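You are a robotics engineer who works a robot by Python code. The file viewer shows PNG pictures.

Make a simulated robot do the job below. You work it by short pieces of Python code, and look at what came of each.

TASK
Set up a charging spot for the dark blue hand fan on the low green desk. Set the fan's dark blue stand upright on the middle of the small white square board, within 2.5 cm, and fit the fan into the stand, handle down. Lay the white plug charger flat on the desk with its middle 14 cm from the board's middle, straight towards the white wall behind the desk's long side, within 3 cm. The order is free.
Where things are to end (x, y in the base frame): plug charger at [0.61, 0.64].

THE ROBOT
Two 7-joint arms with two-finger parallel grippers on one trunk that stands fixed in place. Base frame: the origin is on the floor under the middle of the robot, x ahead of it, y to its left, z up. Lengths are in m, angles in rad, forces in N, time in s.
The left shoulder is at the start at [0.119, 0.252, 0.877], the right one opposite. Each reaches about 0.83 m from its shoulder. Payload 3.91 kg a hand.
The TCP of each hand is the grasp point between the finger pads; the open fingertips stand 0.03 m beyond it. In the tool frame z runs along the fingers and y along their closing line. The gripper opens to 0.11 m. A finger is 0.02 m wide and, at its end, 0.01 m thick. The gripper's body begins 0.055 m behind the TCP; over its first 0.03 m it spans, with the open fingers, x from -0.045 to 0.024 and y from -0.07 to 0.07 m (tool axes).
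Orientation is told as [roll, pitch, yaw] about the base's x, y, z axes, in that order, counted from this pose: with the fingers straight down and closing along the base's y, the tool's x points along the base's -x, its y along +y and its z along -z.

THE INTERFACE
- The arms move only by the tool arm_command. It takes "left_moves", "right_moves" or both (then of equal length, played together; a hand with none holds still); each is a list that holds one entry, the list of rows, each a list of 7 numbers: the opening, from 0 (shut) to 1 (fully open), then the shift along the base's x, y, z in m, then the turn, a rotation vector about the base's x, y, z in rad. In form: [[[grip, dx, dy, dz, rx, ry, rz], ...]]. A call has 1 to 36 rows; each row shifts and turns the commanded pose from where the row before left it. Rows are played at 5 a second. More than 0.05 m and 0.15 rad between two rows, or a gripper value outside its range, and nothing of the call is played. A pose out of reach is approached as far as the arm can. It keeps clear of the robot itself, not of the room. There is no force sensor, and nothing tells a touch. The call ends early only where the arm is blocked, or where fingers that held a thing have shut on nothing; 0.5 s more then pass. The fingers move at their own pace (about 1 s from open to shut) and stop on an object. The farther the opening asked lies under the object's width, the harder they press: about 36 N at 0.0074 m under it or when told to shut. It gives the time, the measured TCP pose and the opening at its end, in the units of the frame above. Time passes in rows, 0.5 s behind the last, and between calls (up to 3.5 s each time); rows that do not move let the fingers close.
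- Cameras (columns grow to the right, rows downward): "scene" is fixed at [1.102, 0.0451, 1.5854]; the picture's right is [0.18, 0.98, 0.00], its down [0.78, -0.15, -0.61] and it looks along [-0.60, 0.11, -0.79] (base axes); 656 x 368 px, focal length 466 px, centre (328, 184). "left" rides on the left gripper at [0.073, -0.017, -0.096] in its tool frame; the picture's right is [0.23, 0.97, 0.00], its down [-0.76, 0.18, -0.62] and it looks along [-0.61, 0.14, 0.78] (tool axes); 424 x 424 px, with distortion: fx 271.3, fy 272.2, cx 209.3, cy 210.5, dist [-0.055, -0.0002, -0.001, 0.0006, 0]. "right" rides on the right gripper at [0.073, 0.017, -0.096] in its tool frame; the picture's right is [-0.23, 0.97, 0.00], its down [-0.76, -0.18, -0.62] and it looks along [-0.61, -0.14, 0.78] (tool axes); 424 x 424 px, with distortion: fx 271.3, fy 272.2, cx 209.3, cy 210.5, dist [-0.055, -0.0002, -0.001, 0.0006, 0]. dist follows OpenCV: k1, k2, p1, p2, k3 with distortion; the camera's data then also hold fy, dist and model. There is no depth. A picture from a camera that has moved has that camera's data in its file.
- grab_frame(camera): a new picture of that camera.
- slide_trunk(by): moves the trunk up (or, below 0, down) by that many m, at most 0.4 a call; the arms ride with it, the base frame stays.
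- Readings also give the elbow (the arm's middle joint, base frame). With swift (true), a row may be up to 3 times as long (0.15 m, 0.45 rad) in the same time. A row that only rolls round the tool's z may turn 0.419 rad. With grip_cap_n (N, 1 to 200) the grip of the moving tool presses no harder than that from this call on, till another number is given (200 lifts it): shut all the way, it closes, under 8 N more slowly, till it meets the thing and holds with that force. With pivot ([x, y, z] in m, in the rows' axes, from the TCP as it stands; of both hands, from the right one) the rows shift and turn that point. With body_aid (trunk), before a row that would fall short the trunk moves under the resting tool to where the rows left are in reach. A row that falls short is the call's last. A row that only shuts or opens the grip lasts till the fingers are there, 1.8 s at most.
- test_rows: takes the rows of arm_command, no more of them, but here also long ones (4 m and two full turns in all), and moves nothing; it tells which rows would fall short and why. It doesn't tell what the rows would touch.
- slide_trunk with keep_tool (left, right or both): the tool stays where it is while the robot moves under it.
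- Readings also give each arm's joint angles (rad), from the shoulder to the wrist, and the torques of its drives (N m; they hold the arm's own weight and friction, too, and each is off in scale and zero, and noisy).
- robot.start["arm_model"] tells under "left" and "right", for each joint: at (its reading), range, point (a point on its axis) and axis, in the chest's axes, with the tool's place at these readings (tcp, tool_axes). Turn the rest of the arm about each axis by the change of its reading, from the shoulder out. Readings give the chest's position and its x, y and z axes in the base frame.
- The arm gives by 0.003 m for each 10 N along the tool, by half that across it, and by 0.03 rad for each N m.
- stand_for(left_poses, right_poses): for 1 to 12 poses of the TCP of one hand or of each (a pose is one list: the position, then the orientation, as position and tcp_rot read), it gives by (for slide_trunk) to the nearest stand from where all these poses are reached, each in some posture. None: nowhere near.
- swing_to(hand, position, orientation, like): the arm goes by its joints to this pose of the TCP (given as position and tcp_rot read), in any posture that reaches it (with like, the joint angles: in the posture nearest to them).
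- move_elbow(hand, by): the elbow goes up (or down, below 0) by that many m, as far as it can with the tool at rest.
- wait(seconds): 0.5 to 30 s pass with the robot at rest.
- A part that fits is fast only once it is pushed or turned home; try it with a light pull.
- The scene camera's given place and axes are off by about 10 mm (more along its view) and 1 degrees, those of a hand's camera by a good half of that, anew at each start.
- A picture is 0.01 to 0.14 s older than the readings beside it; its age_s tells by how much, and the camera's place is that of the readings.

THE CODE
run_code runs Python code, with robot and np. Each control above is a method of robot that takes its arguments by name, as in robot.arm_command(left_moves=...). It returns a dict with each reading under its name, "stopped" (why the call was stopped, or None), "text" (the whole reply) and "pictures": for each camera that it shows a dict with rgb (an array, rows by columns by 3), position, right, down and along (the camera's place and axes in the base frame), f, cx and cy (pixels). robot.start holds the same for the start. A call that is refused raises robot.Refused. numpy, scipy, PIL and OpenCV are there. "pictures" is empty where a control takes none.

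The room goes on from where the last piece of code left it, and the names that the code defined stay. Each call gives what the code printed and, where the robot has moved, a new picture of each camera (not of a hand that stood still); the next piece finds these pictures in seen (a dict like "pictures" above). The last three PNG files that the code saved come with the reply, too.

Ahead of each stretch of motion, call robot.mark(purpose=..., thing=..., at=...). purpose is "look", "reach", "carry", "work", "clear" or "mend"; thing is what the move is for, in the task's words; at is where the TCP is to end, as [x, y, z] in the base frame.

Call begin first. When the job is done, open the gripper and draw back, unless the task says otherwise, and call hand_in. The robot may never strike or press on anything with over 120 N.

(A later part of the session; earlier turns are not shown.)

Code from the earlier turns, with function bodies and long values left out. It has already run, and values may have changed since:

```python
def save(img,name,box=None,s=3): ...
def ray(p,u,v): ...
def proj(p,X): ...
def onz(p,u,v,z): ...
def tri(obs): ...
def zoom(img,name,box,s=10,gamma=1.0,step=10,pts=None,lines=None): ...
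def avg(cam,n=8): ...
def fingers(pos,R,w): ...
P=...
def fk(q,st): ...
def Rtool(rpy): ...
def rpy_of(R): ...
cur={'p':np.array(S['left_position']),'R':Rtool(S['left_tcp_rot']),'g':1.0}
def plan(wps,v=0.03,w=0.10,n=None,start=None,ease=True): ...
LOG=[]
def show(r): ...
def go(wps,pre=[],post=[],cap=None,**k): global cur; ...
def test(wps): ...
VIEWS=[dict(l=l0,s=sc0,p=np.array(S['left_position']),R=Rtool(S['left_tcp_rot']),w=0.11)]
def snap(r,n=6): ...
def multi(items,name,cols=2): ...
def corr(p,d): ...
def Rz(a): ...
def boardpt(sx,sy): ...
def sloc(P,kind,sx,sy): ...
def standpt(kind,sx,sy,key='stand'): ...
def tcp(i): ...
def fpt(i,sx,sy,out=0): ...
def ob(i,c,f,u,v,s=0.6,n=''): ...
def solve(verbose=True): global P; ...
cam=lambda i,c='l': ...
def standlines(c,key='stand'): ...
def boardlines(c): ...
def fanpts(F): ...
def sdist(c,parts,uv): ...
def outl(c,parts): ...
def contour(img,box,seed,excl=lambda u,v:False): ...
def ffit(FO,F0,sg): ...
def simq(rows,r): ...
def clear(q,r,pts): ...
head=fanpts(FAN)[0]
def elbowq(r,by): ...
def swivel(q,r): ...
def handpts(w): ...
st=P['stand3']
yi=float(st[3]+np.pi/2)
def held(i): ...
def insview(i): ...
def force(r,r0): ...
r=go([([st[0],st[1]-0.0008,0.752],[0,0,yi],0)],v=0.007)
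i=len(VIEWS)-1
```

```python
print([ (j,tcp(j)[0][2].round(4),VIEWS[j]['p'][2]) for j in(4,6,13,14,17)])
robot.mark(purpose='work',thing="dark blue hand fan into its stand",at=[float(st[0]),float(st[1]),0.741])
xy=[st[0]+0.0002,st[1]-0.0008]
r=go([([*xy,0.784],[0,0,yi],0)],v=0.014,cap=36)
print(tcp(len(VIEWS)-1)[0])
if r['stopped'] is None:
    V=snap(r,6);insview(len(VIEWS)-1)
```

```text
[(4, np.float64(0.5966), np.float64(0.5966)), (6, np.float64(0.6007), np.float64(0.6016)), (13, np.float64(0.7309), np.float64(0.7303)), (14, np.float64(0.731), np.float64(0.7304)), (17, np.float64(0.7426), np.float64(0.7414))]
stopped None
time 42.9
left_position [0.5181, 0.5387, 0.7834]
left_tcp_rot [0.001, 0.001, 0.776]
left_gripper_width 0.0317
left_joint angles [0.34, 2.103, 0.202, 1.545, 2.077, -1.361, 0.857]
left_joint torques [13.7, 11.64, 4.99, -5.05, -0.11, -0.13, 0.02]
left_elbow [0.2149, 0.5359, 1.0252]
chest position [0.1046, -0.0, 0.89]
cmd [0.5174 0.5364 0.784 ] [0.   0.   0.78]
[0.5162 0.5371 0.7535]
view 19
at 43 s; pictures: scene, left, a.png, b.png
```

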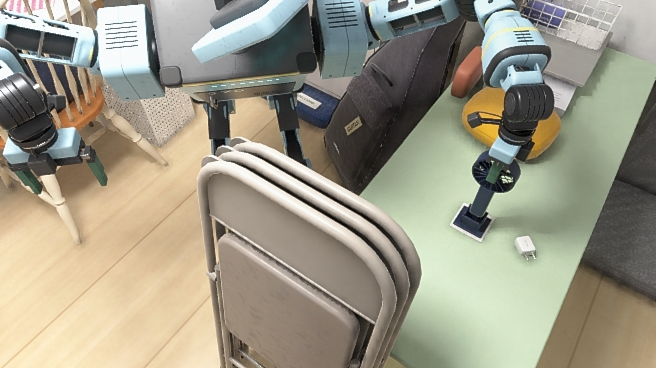

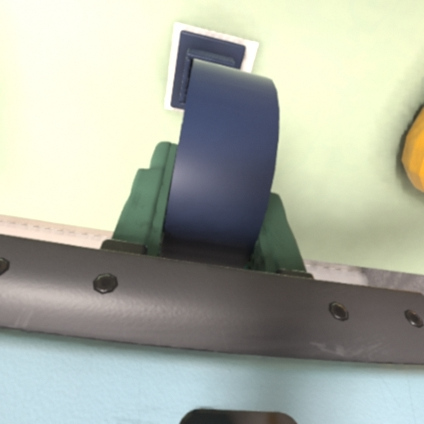

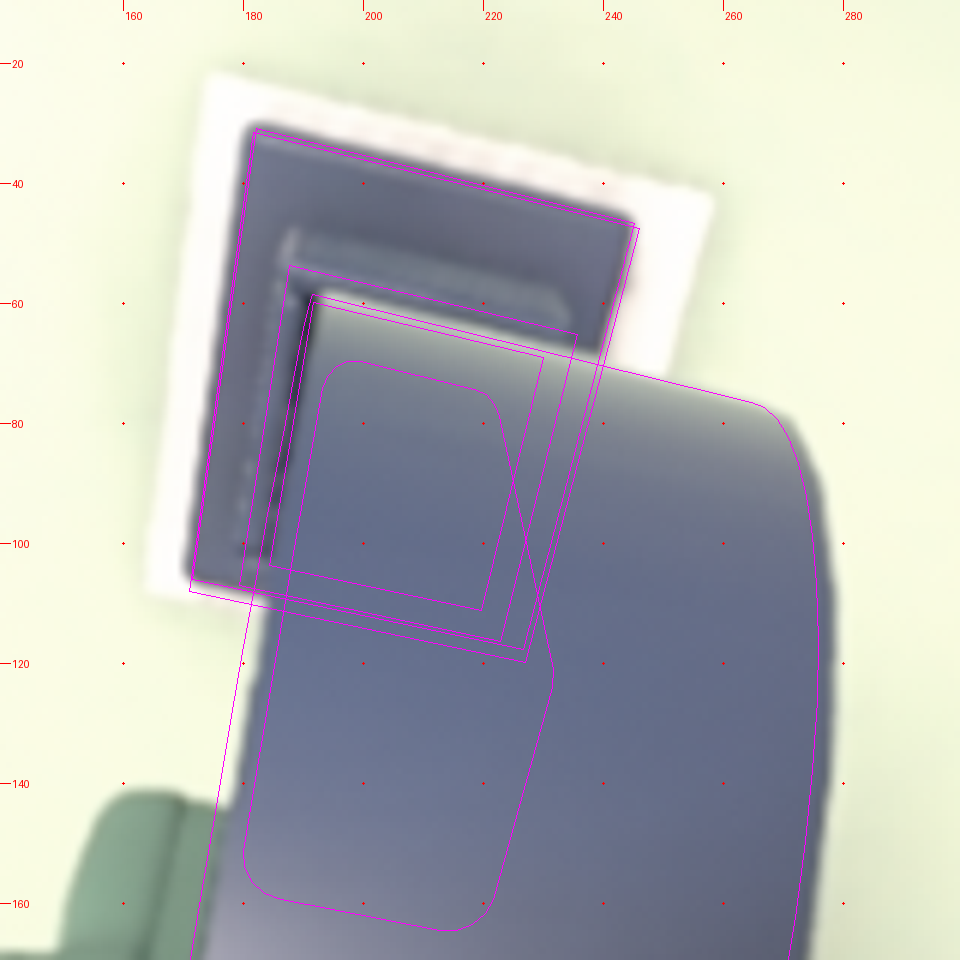

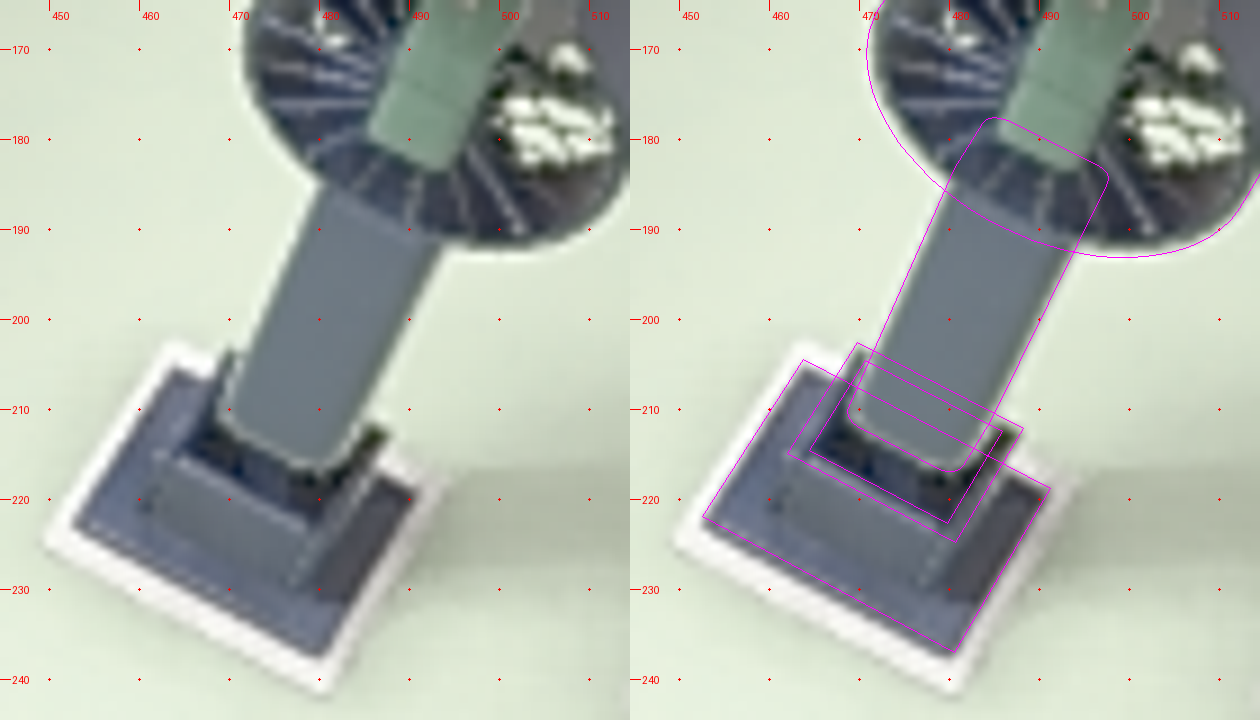

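```python
rfree=r
xy=[st[0]-0.0001,st[1]-0.0012]
r=go([([*xy,0.765],[0,0,yi+.003],0),([*xy,0.728],[0,0,yi+.003],0)],v=0.009)
V=snap(r,8);i=len(VIEWS)-1
print(force(r,rfree),tcp(i)[0])
multi([(VIEWS[j]['l']['rgb'],(150,15,290,135),5,0.7) for j in(17,i)]+[(VIEWS[j]['s']['rgb'],(442,185,512,245),10,0.6) for j in(17,i)],'a.png')
```

```text
stopped None
time 44.9
left_position [0.5174, 0.5357, 0.7412]
left_tcp_rot [0.005, 0.003, 0.783]
left_gripper_width 0.0317
left_joint angles [0.26, 2.077, 0.199, 1.574, 2.039, -1.272, 0.888]
left_joint torques [2.05, 6.52, 0.27, -0.03, 0.05, 1.17, -0.12]
left_elbow [0.2213, 0.5394, 1.0105]
chest position [0.103, -0.0012, 0.8906]
cmd [0.5171 0.536  0.728 ] [0.    0.    0.783]
view 20
[  3.2199  -3.3776 -27.655 ] [0.5167 0.5347 0.7425]
at 45 s; pictures: scene, left, a.png
```

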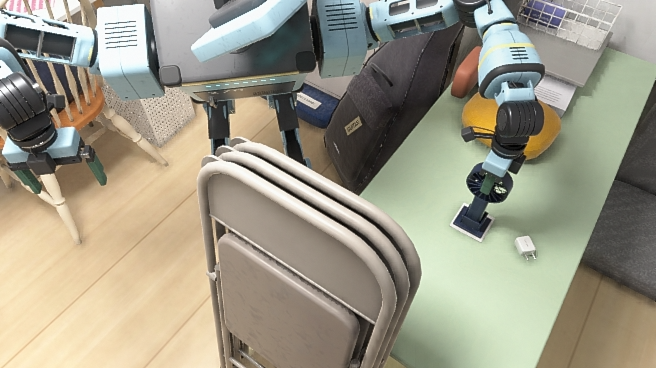

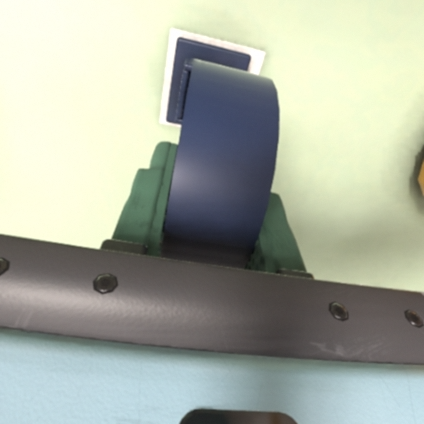

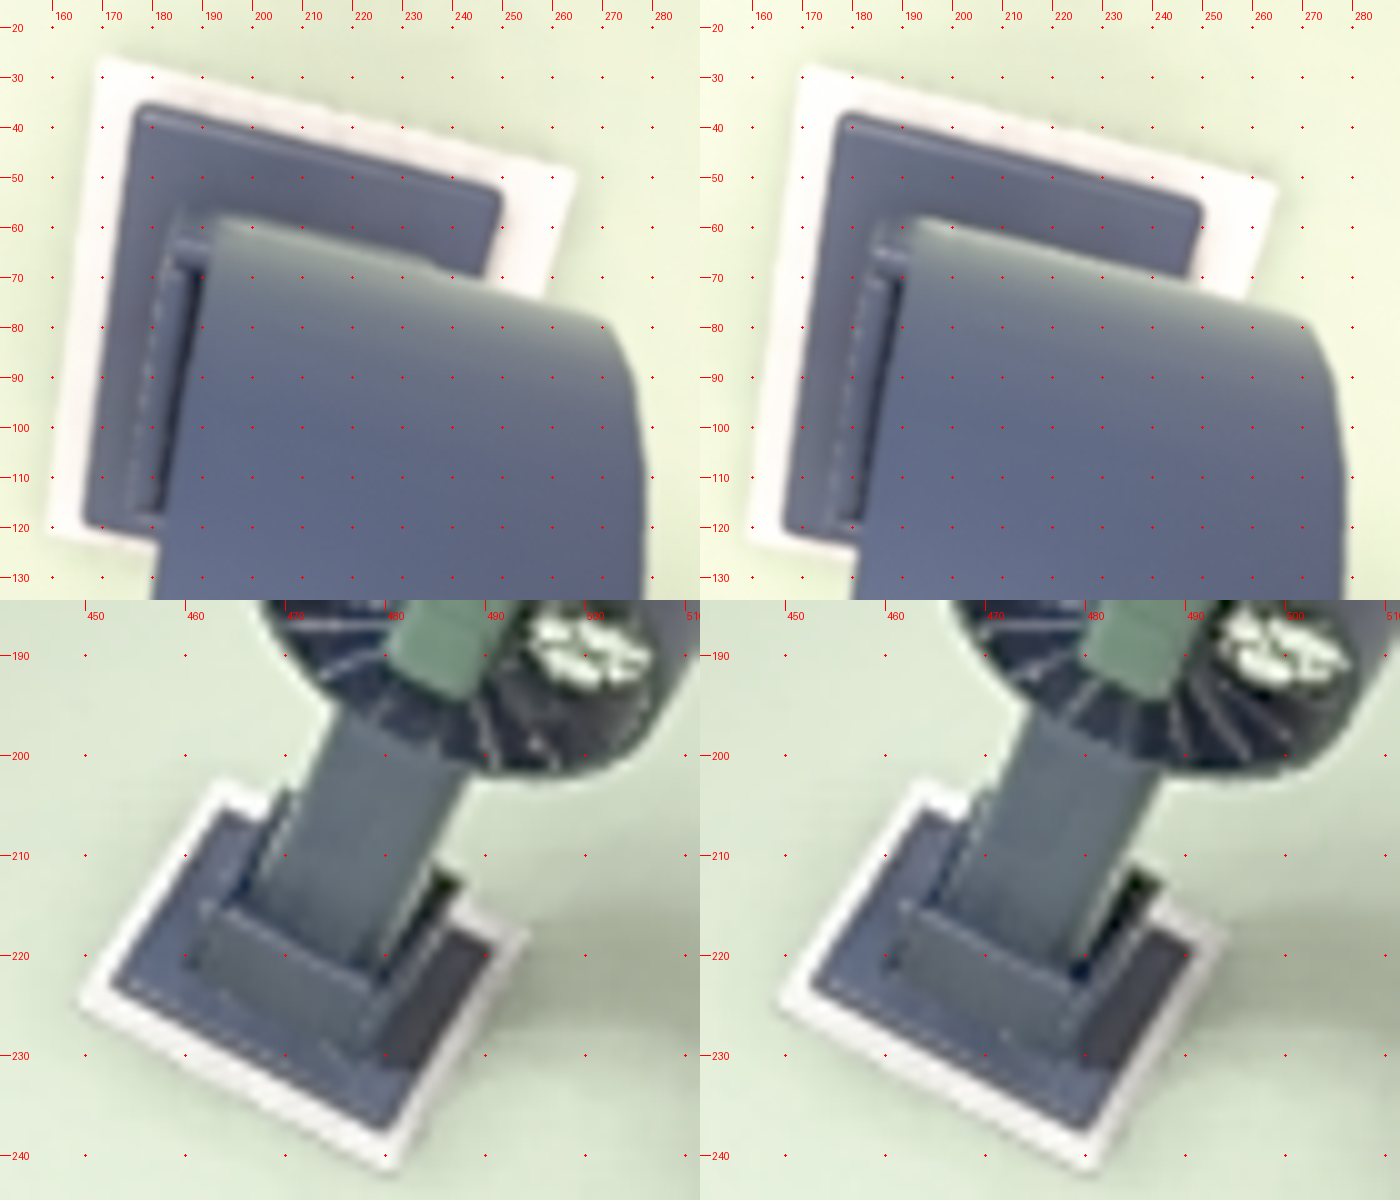

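```python
robot.mark(purpose='work',thing="dark blue hand fan: light pull to check the fit",at=[float(xy[0]),float(xy[1]),0.751])
r=go([([*xy,0.751],[0,0,yi+.003],0)],v=0.008)
V=snap(r,8);i=len(VIEWS)-1
print(force(r,rfree),tcp(i)[0])
multi([(VIEWS[j]['l']['rgb'],(150,15,275,135),5,0.7) for j in(20,i)]+[(VIEWS[j]['s']['rgb'],(442,185,504,245),10,0.6) for j in(20,i)],'a.png')
multi([(VIEWS[7]['l']['rgb'],(155,90,265,190),6,0.45,dict(step=50)),(VIEWS[2]['l']['rgb'],(195,80,305,180),6,0.35,dict(step=50))],'b.png')
```

```text
stopped None
time 46.3
left_position [0.5163, 0.5364, 0.7516]
left_tcp_rot [0.0, 0.001, 0.785]
left_gripper_width 0.0317
left_joint angles [0.295, 2.073, 0.195, 1.576, 2.04, -1.295, 0.887]
left_joint torques [12.83, 11.5, 4.73, -4.56, -0.03, -0.07, 0.04]
left_elbow [0.2161, 0.5397, 1.0113]
chest position [0.1037, 0.0003, 0.8902]
cmd [0.5171 0.536  0.751 ] [0.    0.    0.783]
view 21
[ 0.0017 -0.4579 -1.5981] [0.5158 0.5362 0.7514]
at 46 s; pictures: scene, left, a.png, b.png
```

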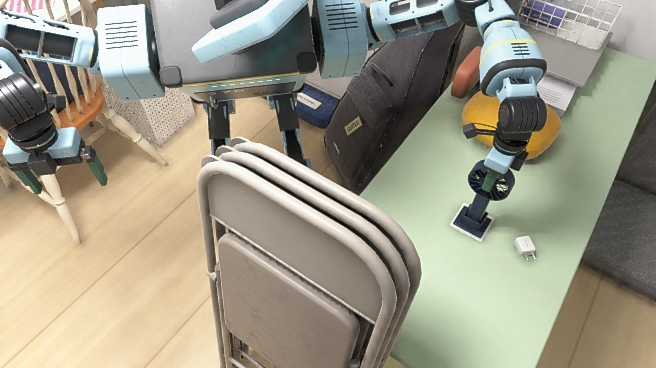

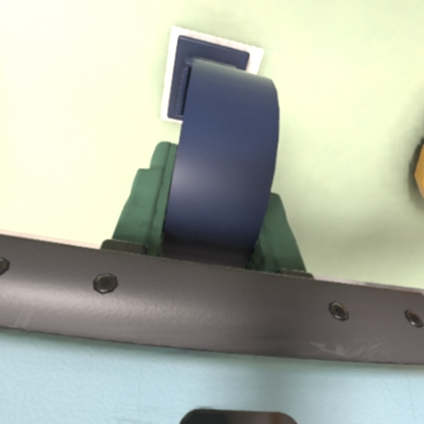

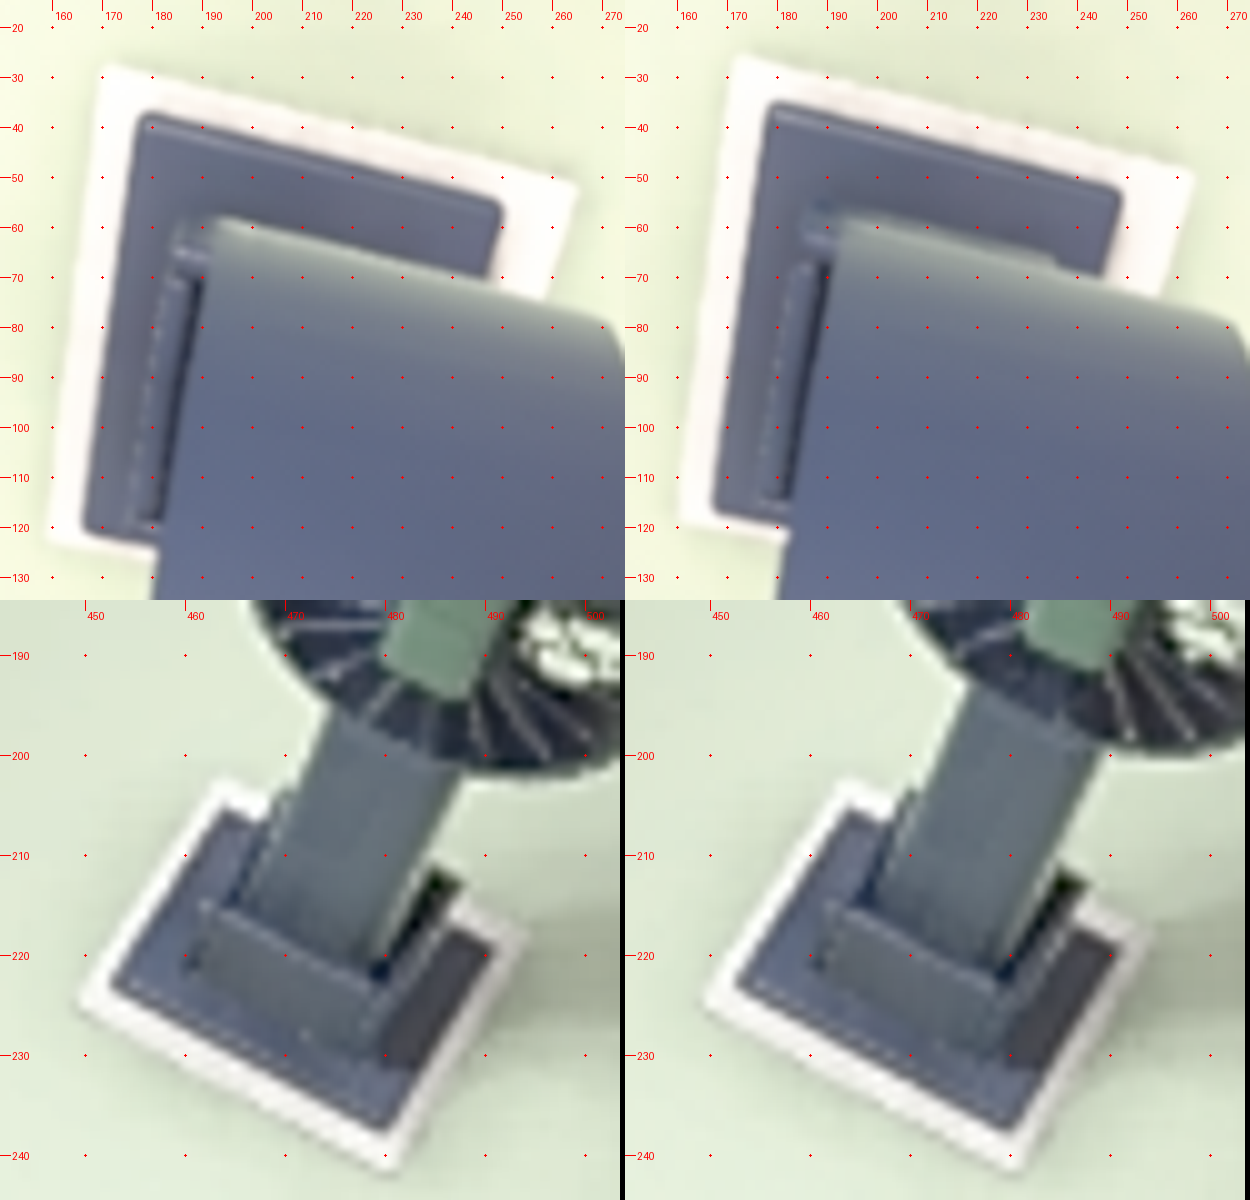

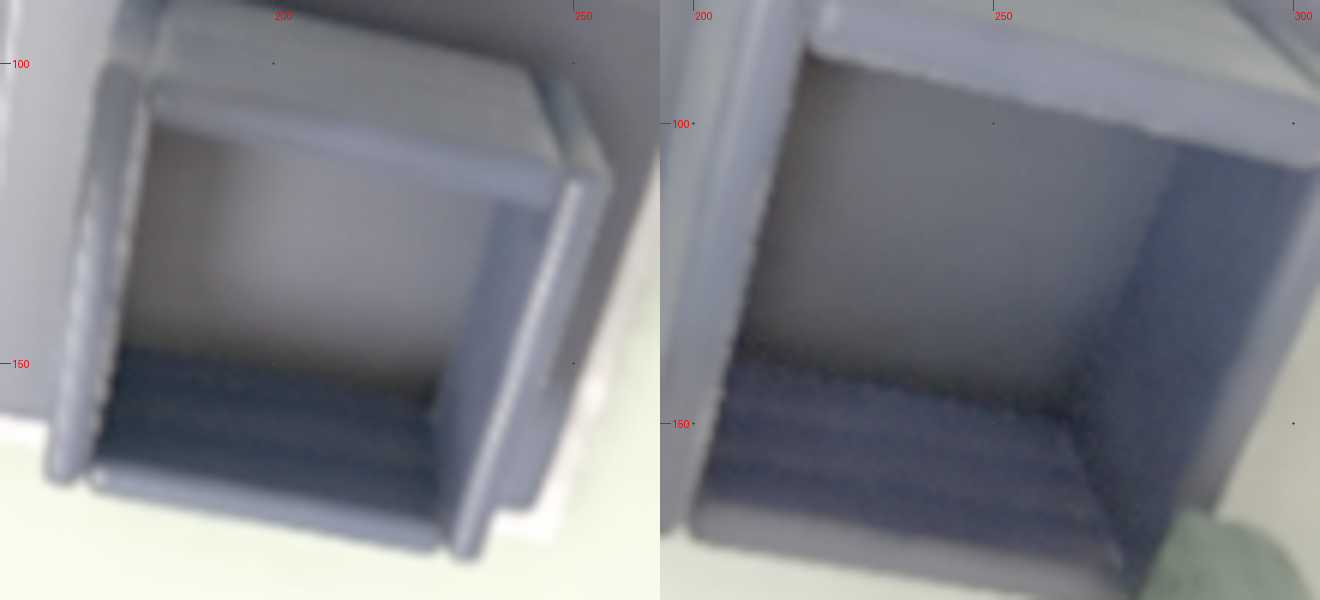

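```python
def local(i,key):
    c=dict(cam(i));R=Rz(P[key][3])
    c['position']=(c['position']-P[key][:3])@R
    for k in('right','down','along'):c[k]=c[k]@R
    return c
L0,L1,L2,L3,L4,L7,L14=local(0,'stand'),local(1,'stand'),local(2,'stand2'),local(3,'stand2'),local(4,'stand2'),local(7,'stand3'),local(14,'stand3')
print('floor ++',tri([(L1,215.5,111.5),(L2,261.5,149.5),(L3,226.5,168),(L7,226.8,157.5),(L4,231,198)]))
print('floor +-',tri([(L0,84,114.5),(L1,179.3,103.5),(L3,168.5,158),(L7,173.5,147),(L4,164.5,185.5)]))
for h in(0.004,0.006,0.008):print(h,onz(L2,261.5,149.5,h),onz(L7,226.8,157.5,h),onz(L0,84,114.5,h),onz(L0,107,116.5,h),onz(L7,174,147,h),onz(L4,200,192,h),onz(L1,200,108,h),'side',onz(L2,281,104,h),onz(L0,81,95,h),onz(L14,44,188,h))
multi([(VIEWS[0]['l']['rgb'],(65,80,120,135),10,0.4),(VIEWS[14]['l']['rgb'],(2,157,57,212),10,0.4),(VIEWS[5]['l']['rgb'],(135,75,190,130),10,0.6),(VIEWS[6]['l']['rgb'],(125,45,180,100),10,0.9)],'a.png')
# board thickness from its apparent size relative to the stand, desk level from the grasp heights
print(P['sdim'],P['stand2'][2],P['board'][2])
```

```text
floor ++ (array([0.0203, 0.0206, 0.0082]), [0.0005, 0.0009, 0.0003, 0.0008, 0.0008])
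floor +- (array([ 0.0189, -0.0209,  0.0116]), [0.0006, 0.0006, 0.0006, 0.0004, 0.0008])
0.004 [0.0212 0.022  0.004 ] [0.0226 0.0222 0.004 ] [ 0.0213 -0.0244  0.004 ] [0.0218 0.0076 0.004 ] [ 0.0226 -0.0202  0.004 ] [0.0233 0.0008 0.004 ] [0.0219 0.0026 0.004 ] side [-0.0093  0.0235  0.004 ] [-0.0052 -0.0238  0.004 ] [-0.0045  0.0251  0.004 ]
0.006 [0.0203 0.0212 0.006 ] [0.0216 0.0218 0.006 ] [ 0.0206 -0.0236  0.006 ] [0.0211 0.0083 0.006 ] [ 0.0216 -0.0202  0.006 ] [0.0219 0.0006 0.006 ] [0.0213 0.0026 0.006 ] side [-0.0098  0.0226  0.006 ] [-0.0058 -0.023   0.006 ] [-0.0051  0.0232  0.006 ]
0.008 [0.0194 0.0204 0.008 ] [0.0206 0.0214 0.008 ] [ 0.0198 -0.0227  0.008 ] [0.0203 0.0089 0.008 ] [ 0.0206 -0.0202  0.008 ] [0.0206 0.0004 0.008 ] [0.0207 0.0025 0.008 ] side [-0.0103  0.0218  0.008 ] [-0.0064 -0.0222  0.008 ] [-0.0057  0.0213  0.008 ]
[0.0338 0.0393 0.0072 0.0234 0.0256 0.0393 0.0045] 0.5480818251275574 0.5514673717047297
at 46 s; pictures: a.png
```

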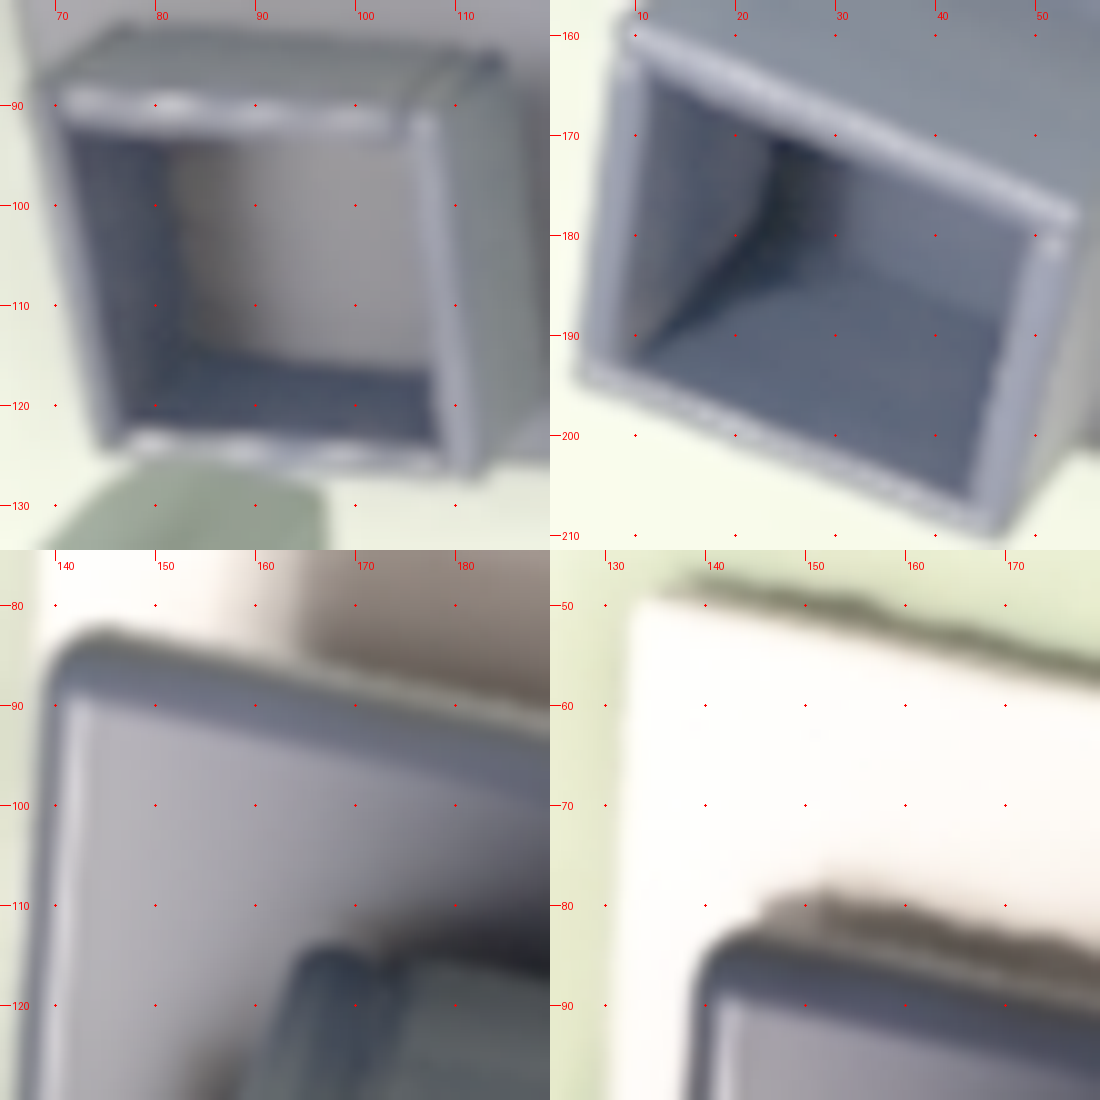

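```python
xy=[0.5176,0.5366]
robot.mark(purpose='work',thing="dark blue hand fan into its stand",at=[*xy,0.741])
r=go([([*xy,0.7395],[0,0,yi+.001],0)],v=0.007)
print(force(r,rfree))
V=snap(r,6);iseat=len(VIEWS)-1
if r['stopped'] is None and r['left_position'][2]<0.7435:
    robot.mark(purpose='clear',thing="dark blue hand fan",at=[*xy,0.845])
    cur['g']=0.75
    r=go([([*xy,0.845],[0,0,yi+.001],0.9)],pre=[[0.75,0,0,0,0,0,0]],v=0.026)
    V=snap(r,8);i=len(VIEWS)-1
    zoom(V['l']['rgb'],'a.png',(0,0,424,300),3,0.7,step=50,lines=outl(cam(i),held(iseat))+standlines(cam(i),'stand3'))
    multi([(V['s']['rgb'],(440,140,545,270),6,0.6),(V['s']['rgb'],(440,140,545,270),6,0.6,dict(lines=outl(cam(i,'s'),held(iseat))+standlines(cam(i,'s'),'stand3')[1:]))],'b.png')
```

```text
stopped None
time 47.2
left_position [0.5182, 0.5364, 0.7424]
left_tcp_rot [0.0, 0.001, 0.785]
left_gripper_width 0.0317
left_joint angles [0.272, 2.07, 0.195, 1.58, 2.033, -1.276, 0.89]
left_joint torques [11.4, 10.34, 3.85, -3.69, 0.08, 0.04, -0.1]
left_elbow [0.2182, 0.5418, 1.0098]
chest position [0.1033, 0.0001, 0.8904]
cmd [0.5176 0.5366 0.7395] [0.    0.    0.781]
[ 0.2159 -1.1969 -5.6145]
view 22
stopped None
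time 49.7
left_position [0.5163, 0.5383, 0.8458]
left_tcp_rot [-0.002, 0.001, 0.78]
left_gripper_width 0.0983
left_joint angles [0.403, 2.155, 0.236, 1.468, 2.136, -1.485, 0.824]
left_joint torques [13.21, 11.3, 4.42, -4.58, -0.1, -0.03, 0.03]
left_elbow [0.2087, 0.5281, 1.0432]
chest position [0.1035, 0.0003, 0.8906]
cmd [0.5176 0.5366 0.845 ] [0.    0.    0.781]
view 23
at 50 s; pictures: scene, left, a.png, b.png
```

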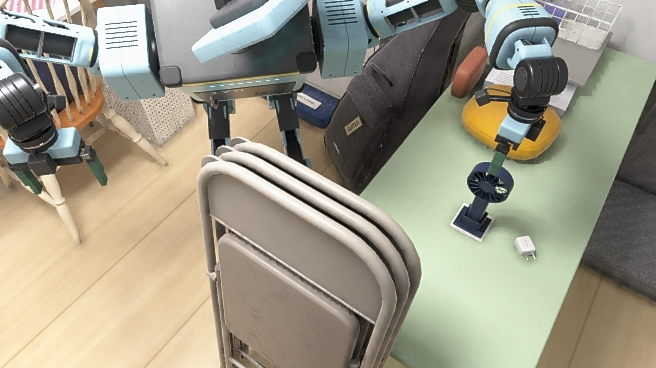

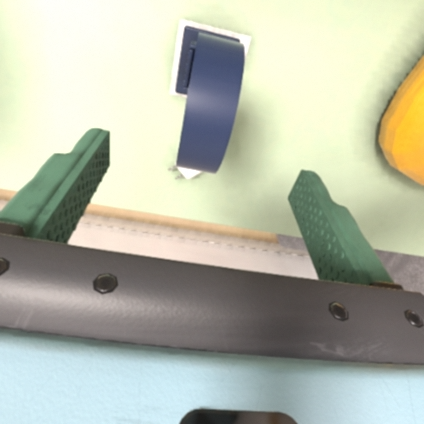

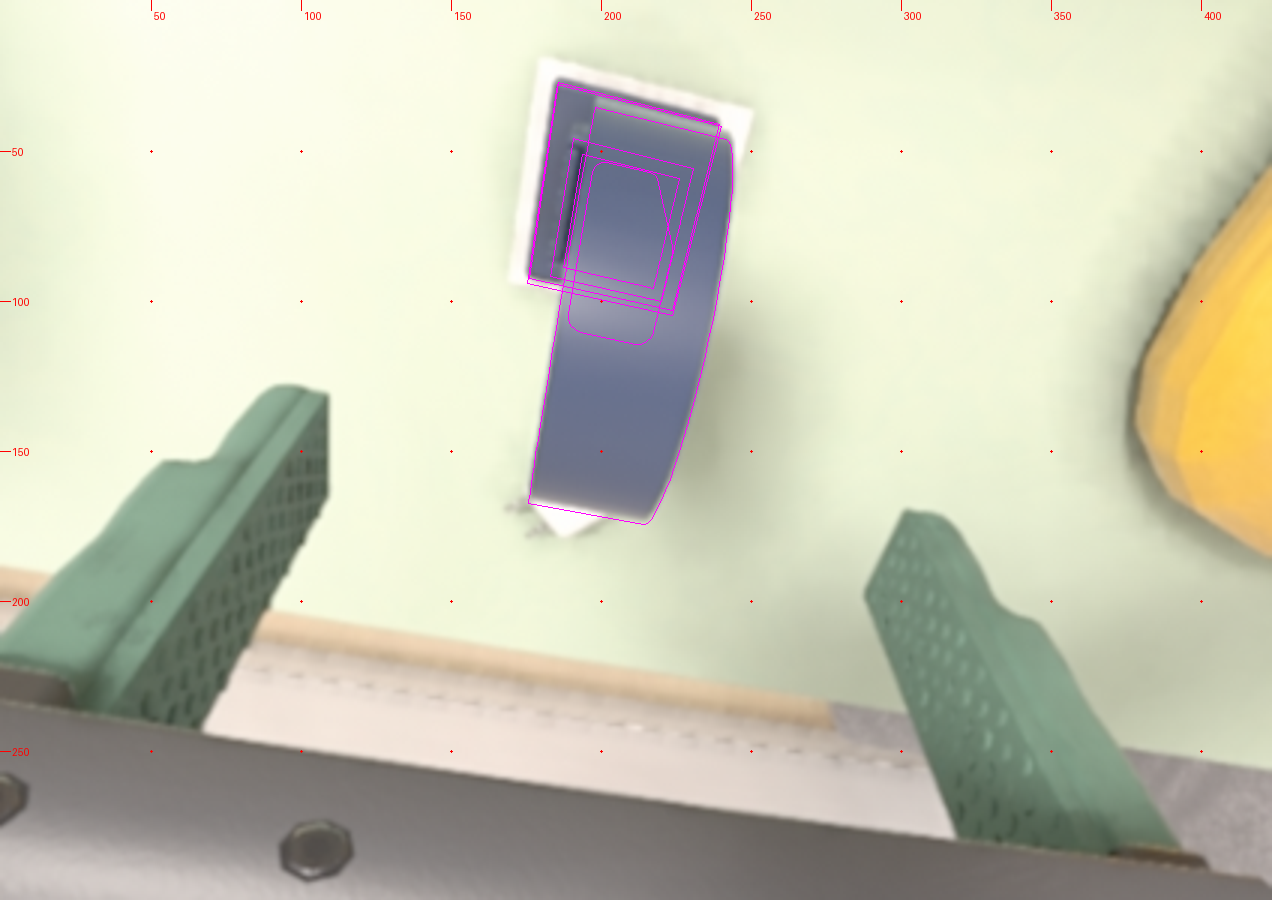

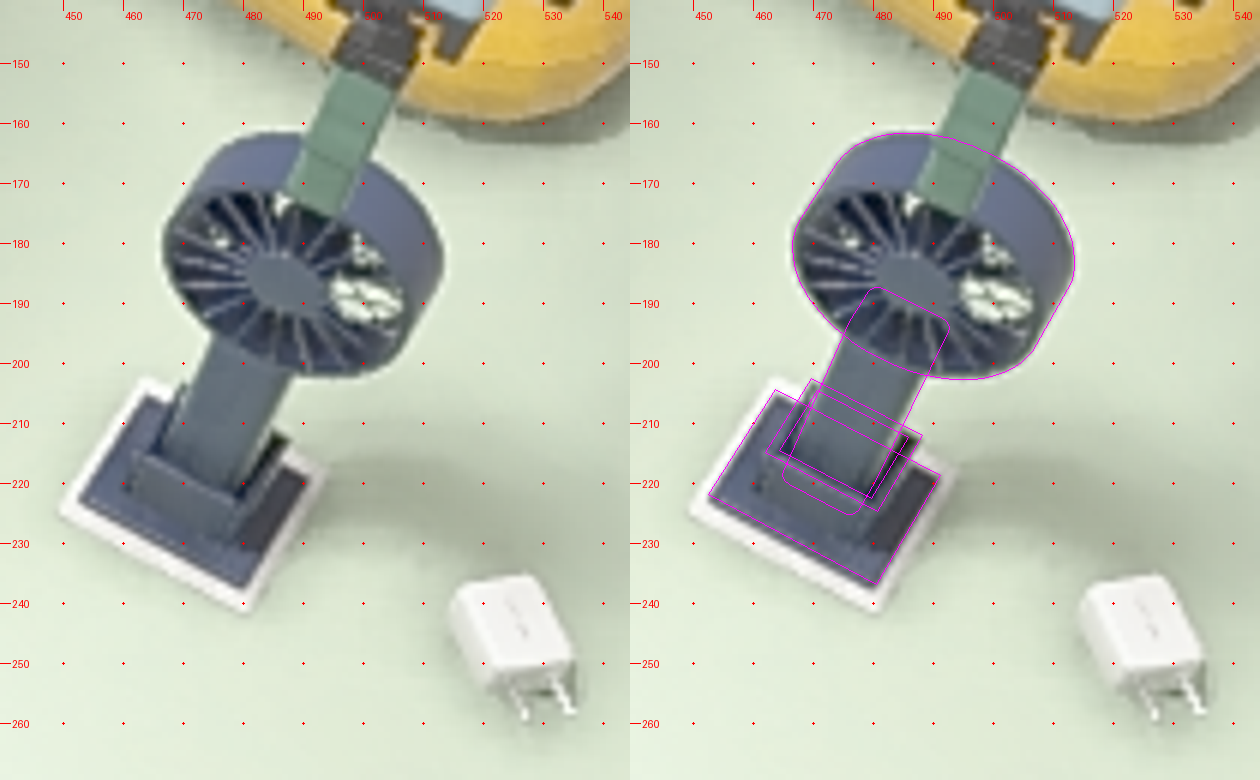

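```python
wps=[([0.42,0.48,0.865],[0,0,yi],1.0)]
Q=simq(plan(wps)[0],r);print(clear(Q[-1],r,head)[1],swivel(Q[-1],r))
robot.mark(purpose='clear',thing="dark blue hand fan",at=[0.42,0.48,0.865])
r=go(wps)
V=snap(r,8);i=len(VIEWS)-1
d=np.abs(V['s']['rgb']-VIEWS[0]['s']['rgb']).max(2)
save(np.r_[V['s']['rgb'],np.repeat(np.clip(d*4,0,255)[...,None],3,2)],'a.png',None,1.7)
zoom(V['l']['rgb'],'b.png',(0,0,424,300),3,0.7,step=50,lines=outl(cam(i),held(iseat)))
print('stand-board',np.linalg.norm(P['stand3'][:2]-P['board'][:2]),'charger',onz(cam(i,'s'),525.8,243,0.572))
```

```text
[0.1188 0.5483 1.0323] 74.9
stopped None
time 51.3
left_position [0.42, 0.4793, 0.864]
left_tcp_rot [-0.002, -0.002, 0.779]
left_gripper_width 0.1075
left_joint angles [0.934, 2.054, -0.007, 1.916, 2.086, -1.588, 1.082]
left_joint torques [7.14, 10.82, 4.45, -4.36, -0.04, -0.14, 0.0]
left_elbow [0.1187, 0.5464, 1.0356]
chest position [0.1034, 0.0004, 0.8901]
cmd [0.42  0.48  0.865] [0.   0.   0.78]
view 24
stand-board 0.00303703184209734 charger [0.6115 0.6393 0.572 ]
at 51 s; pictures: scene, left, a.png, b.png
```

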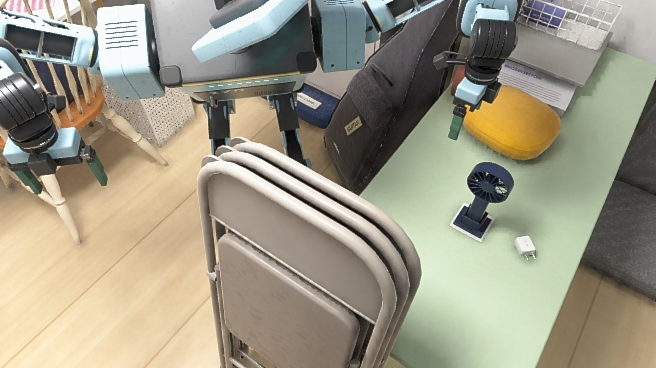

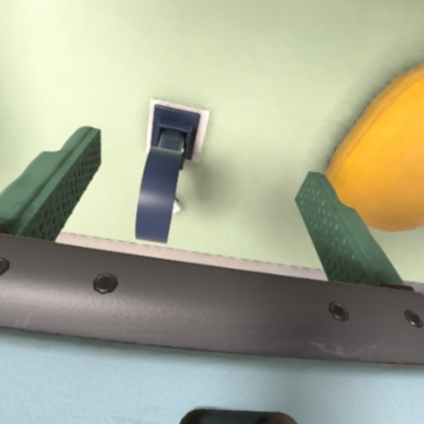

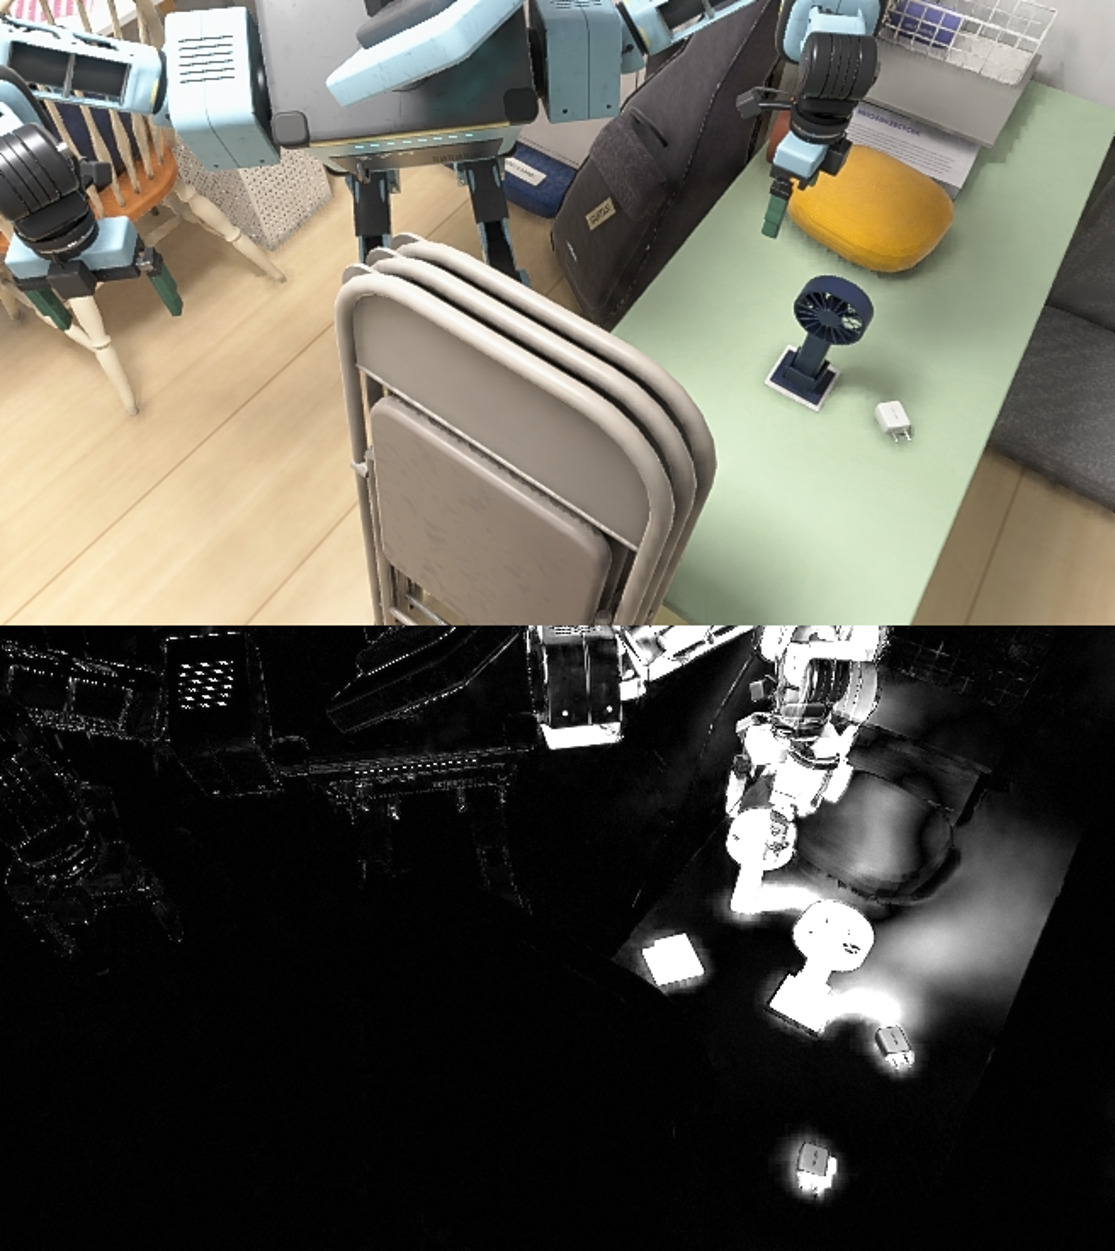

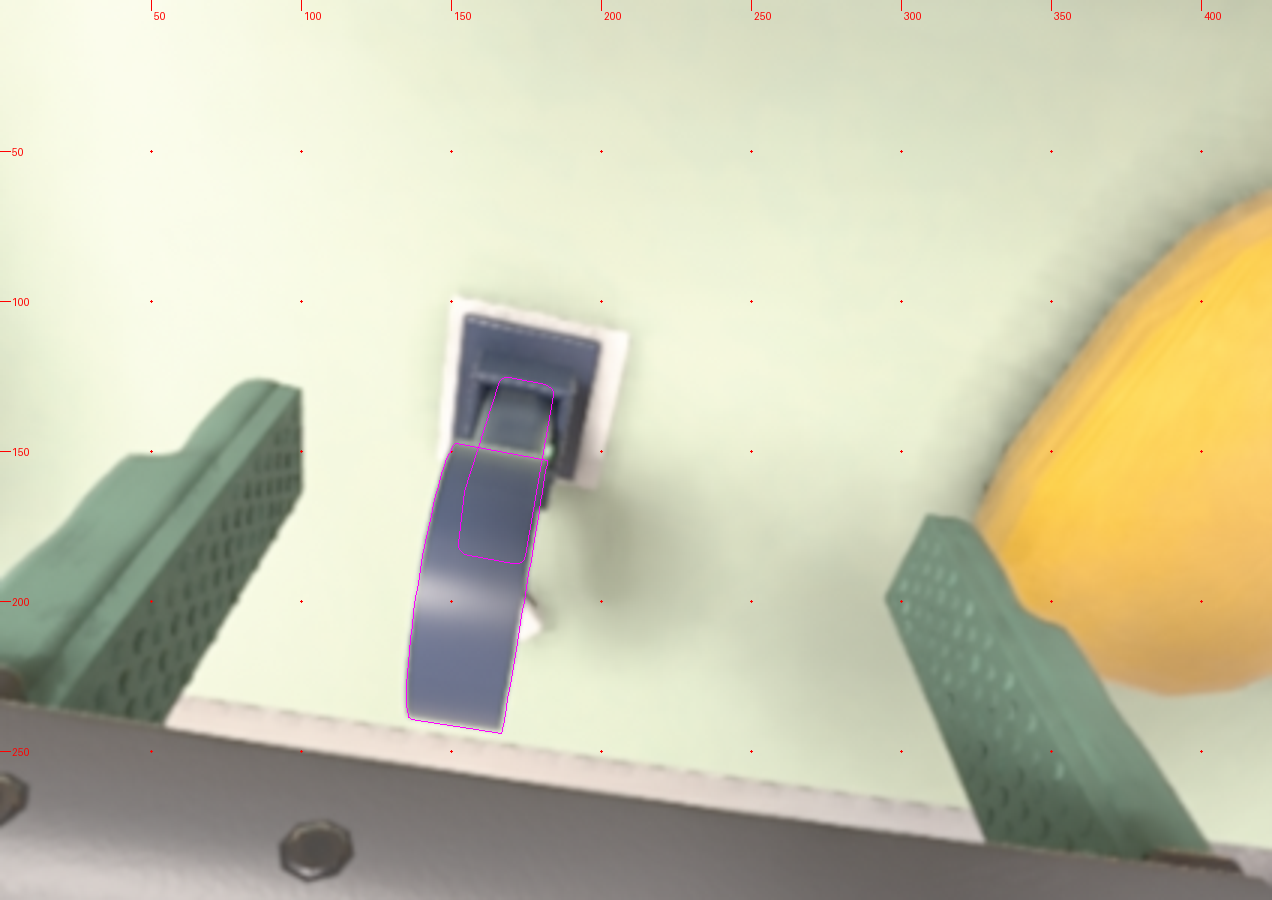

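Request:
hand_in()

```text
Handed in.
```

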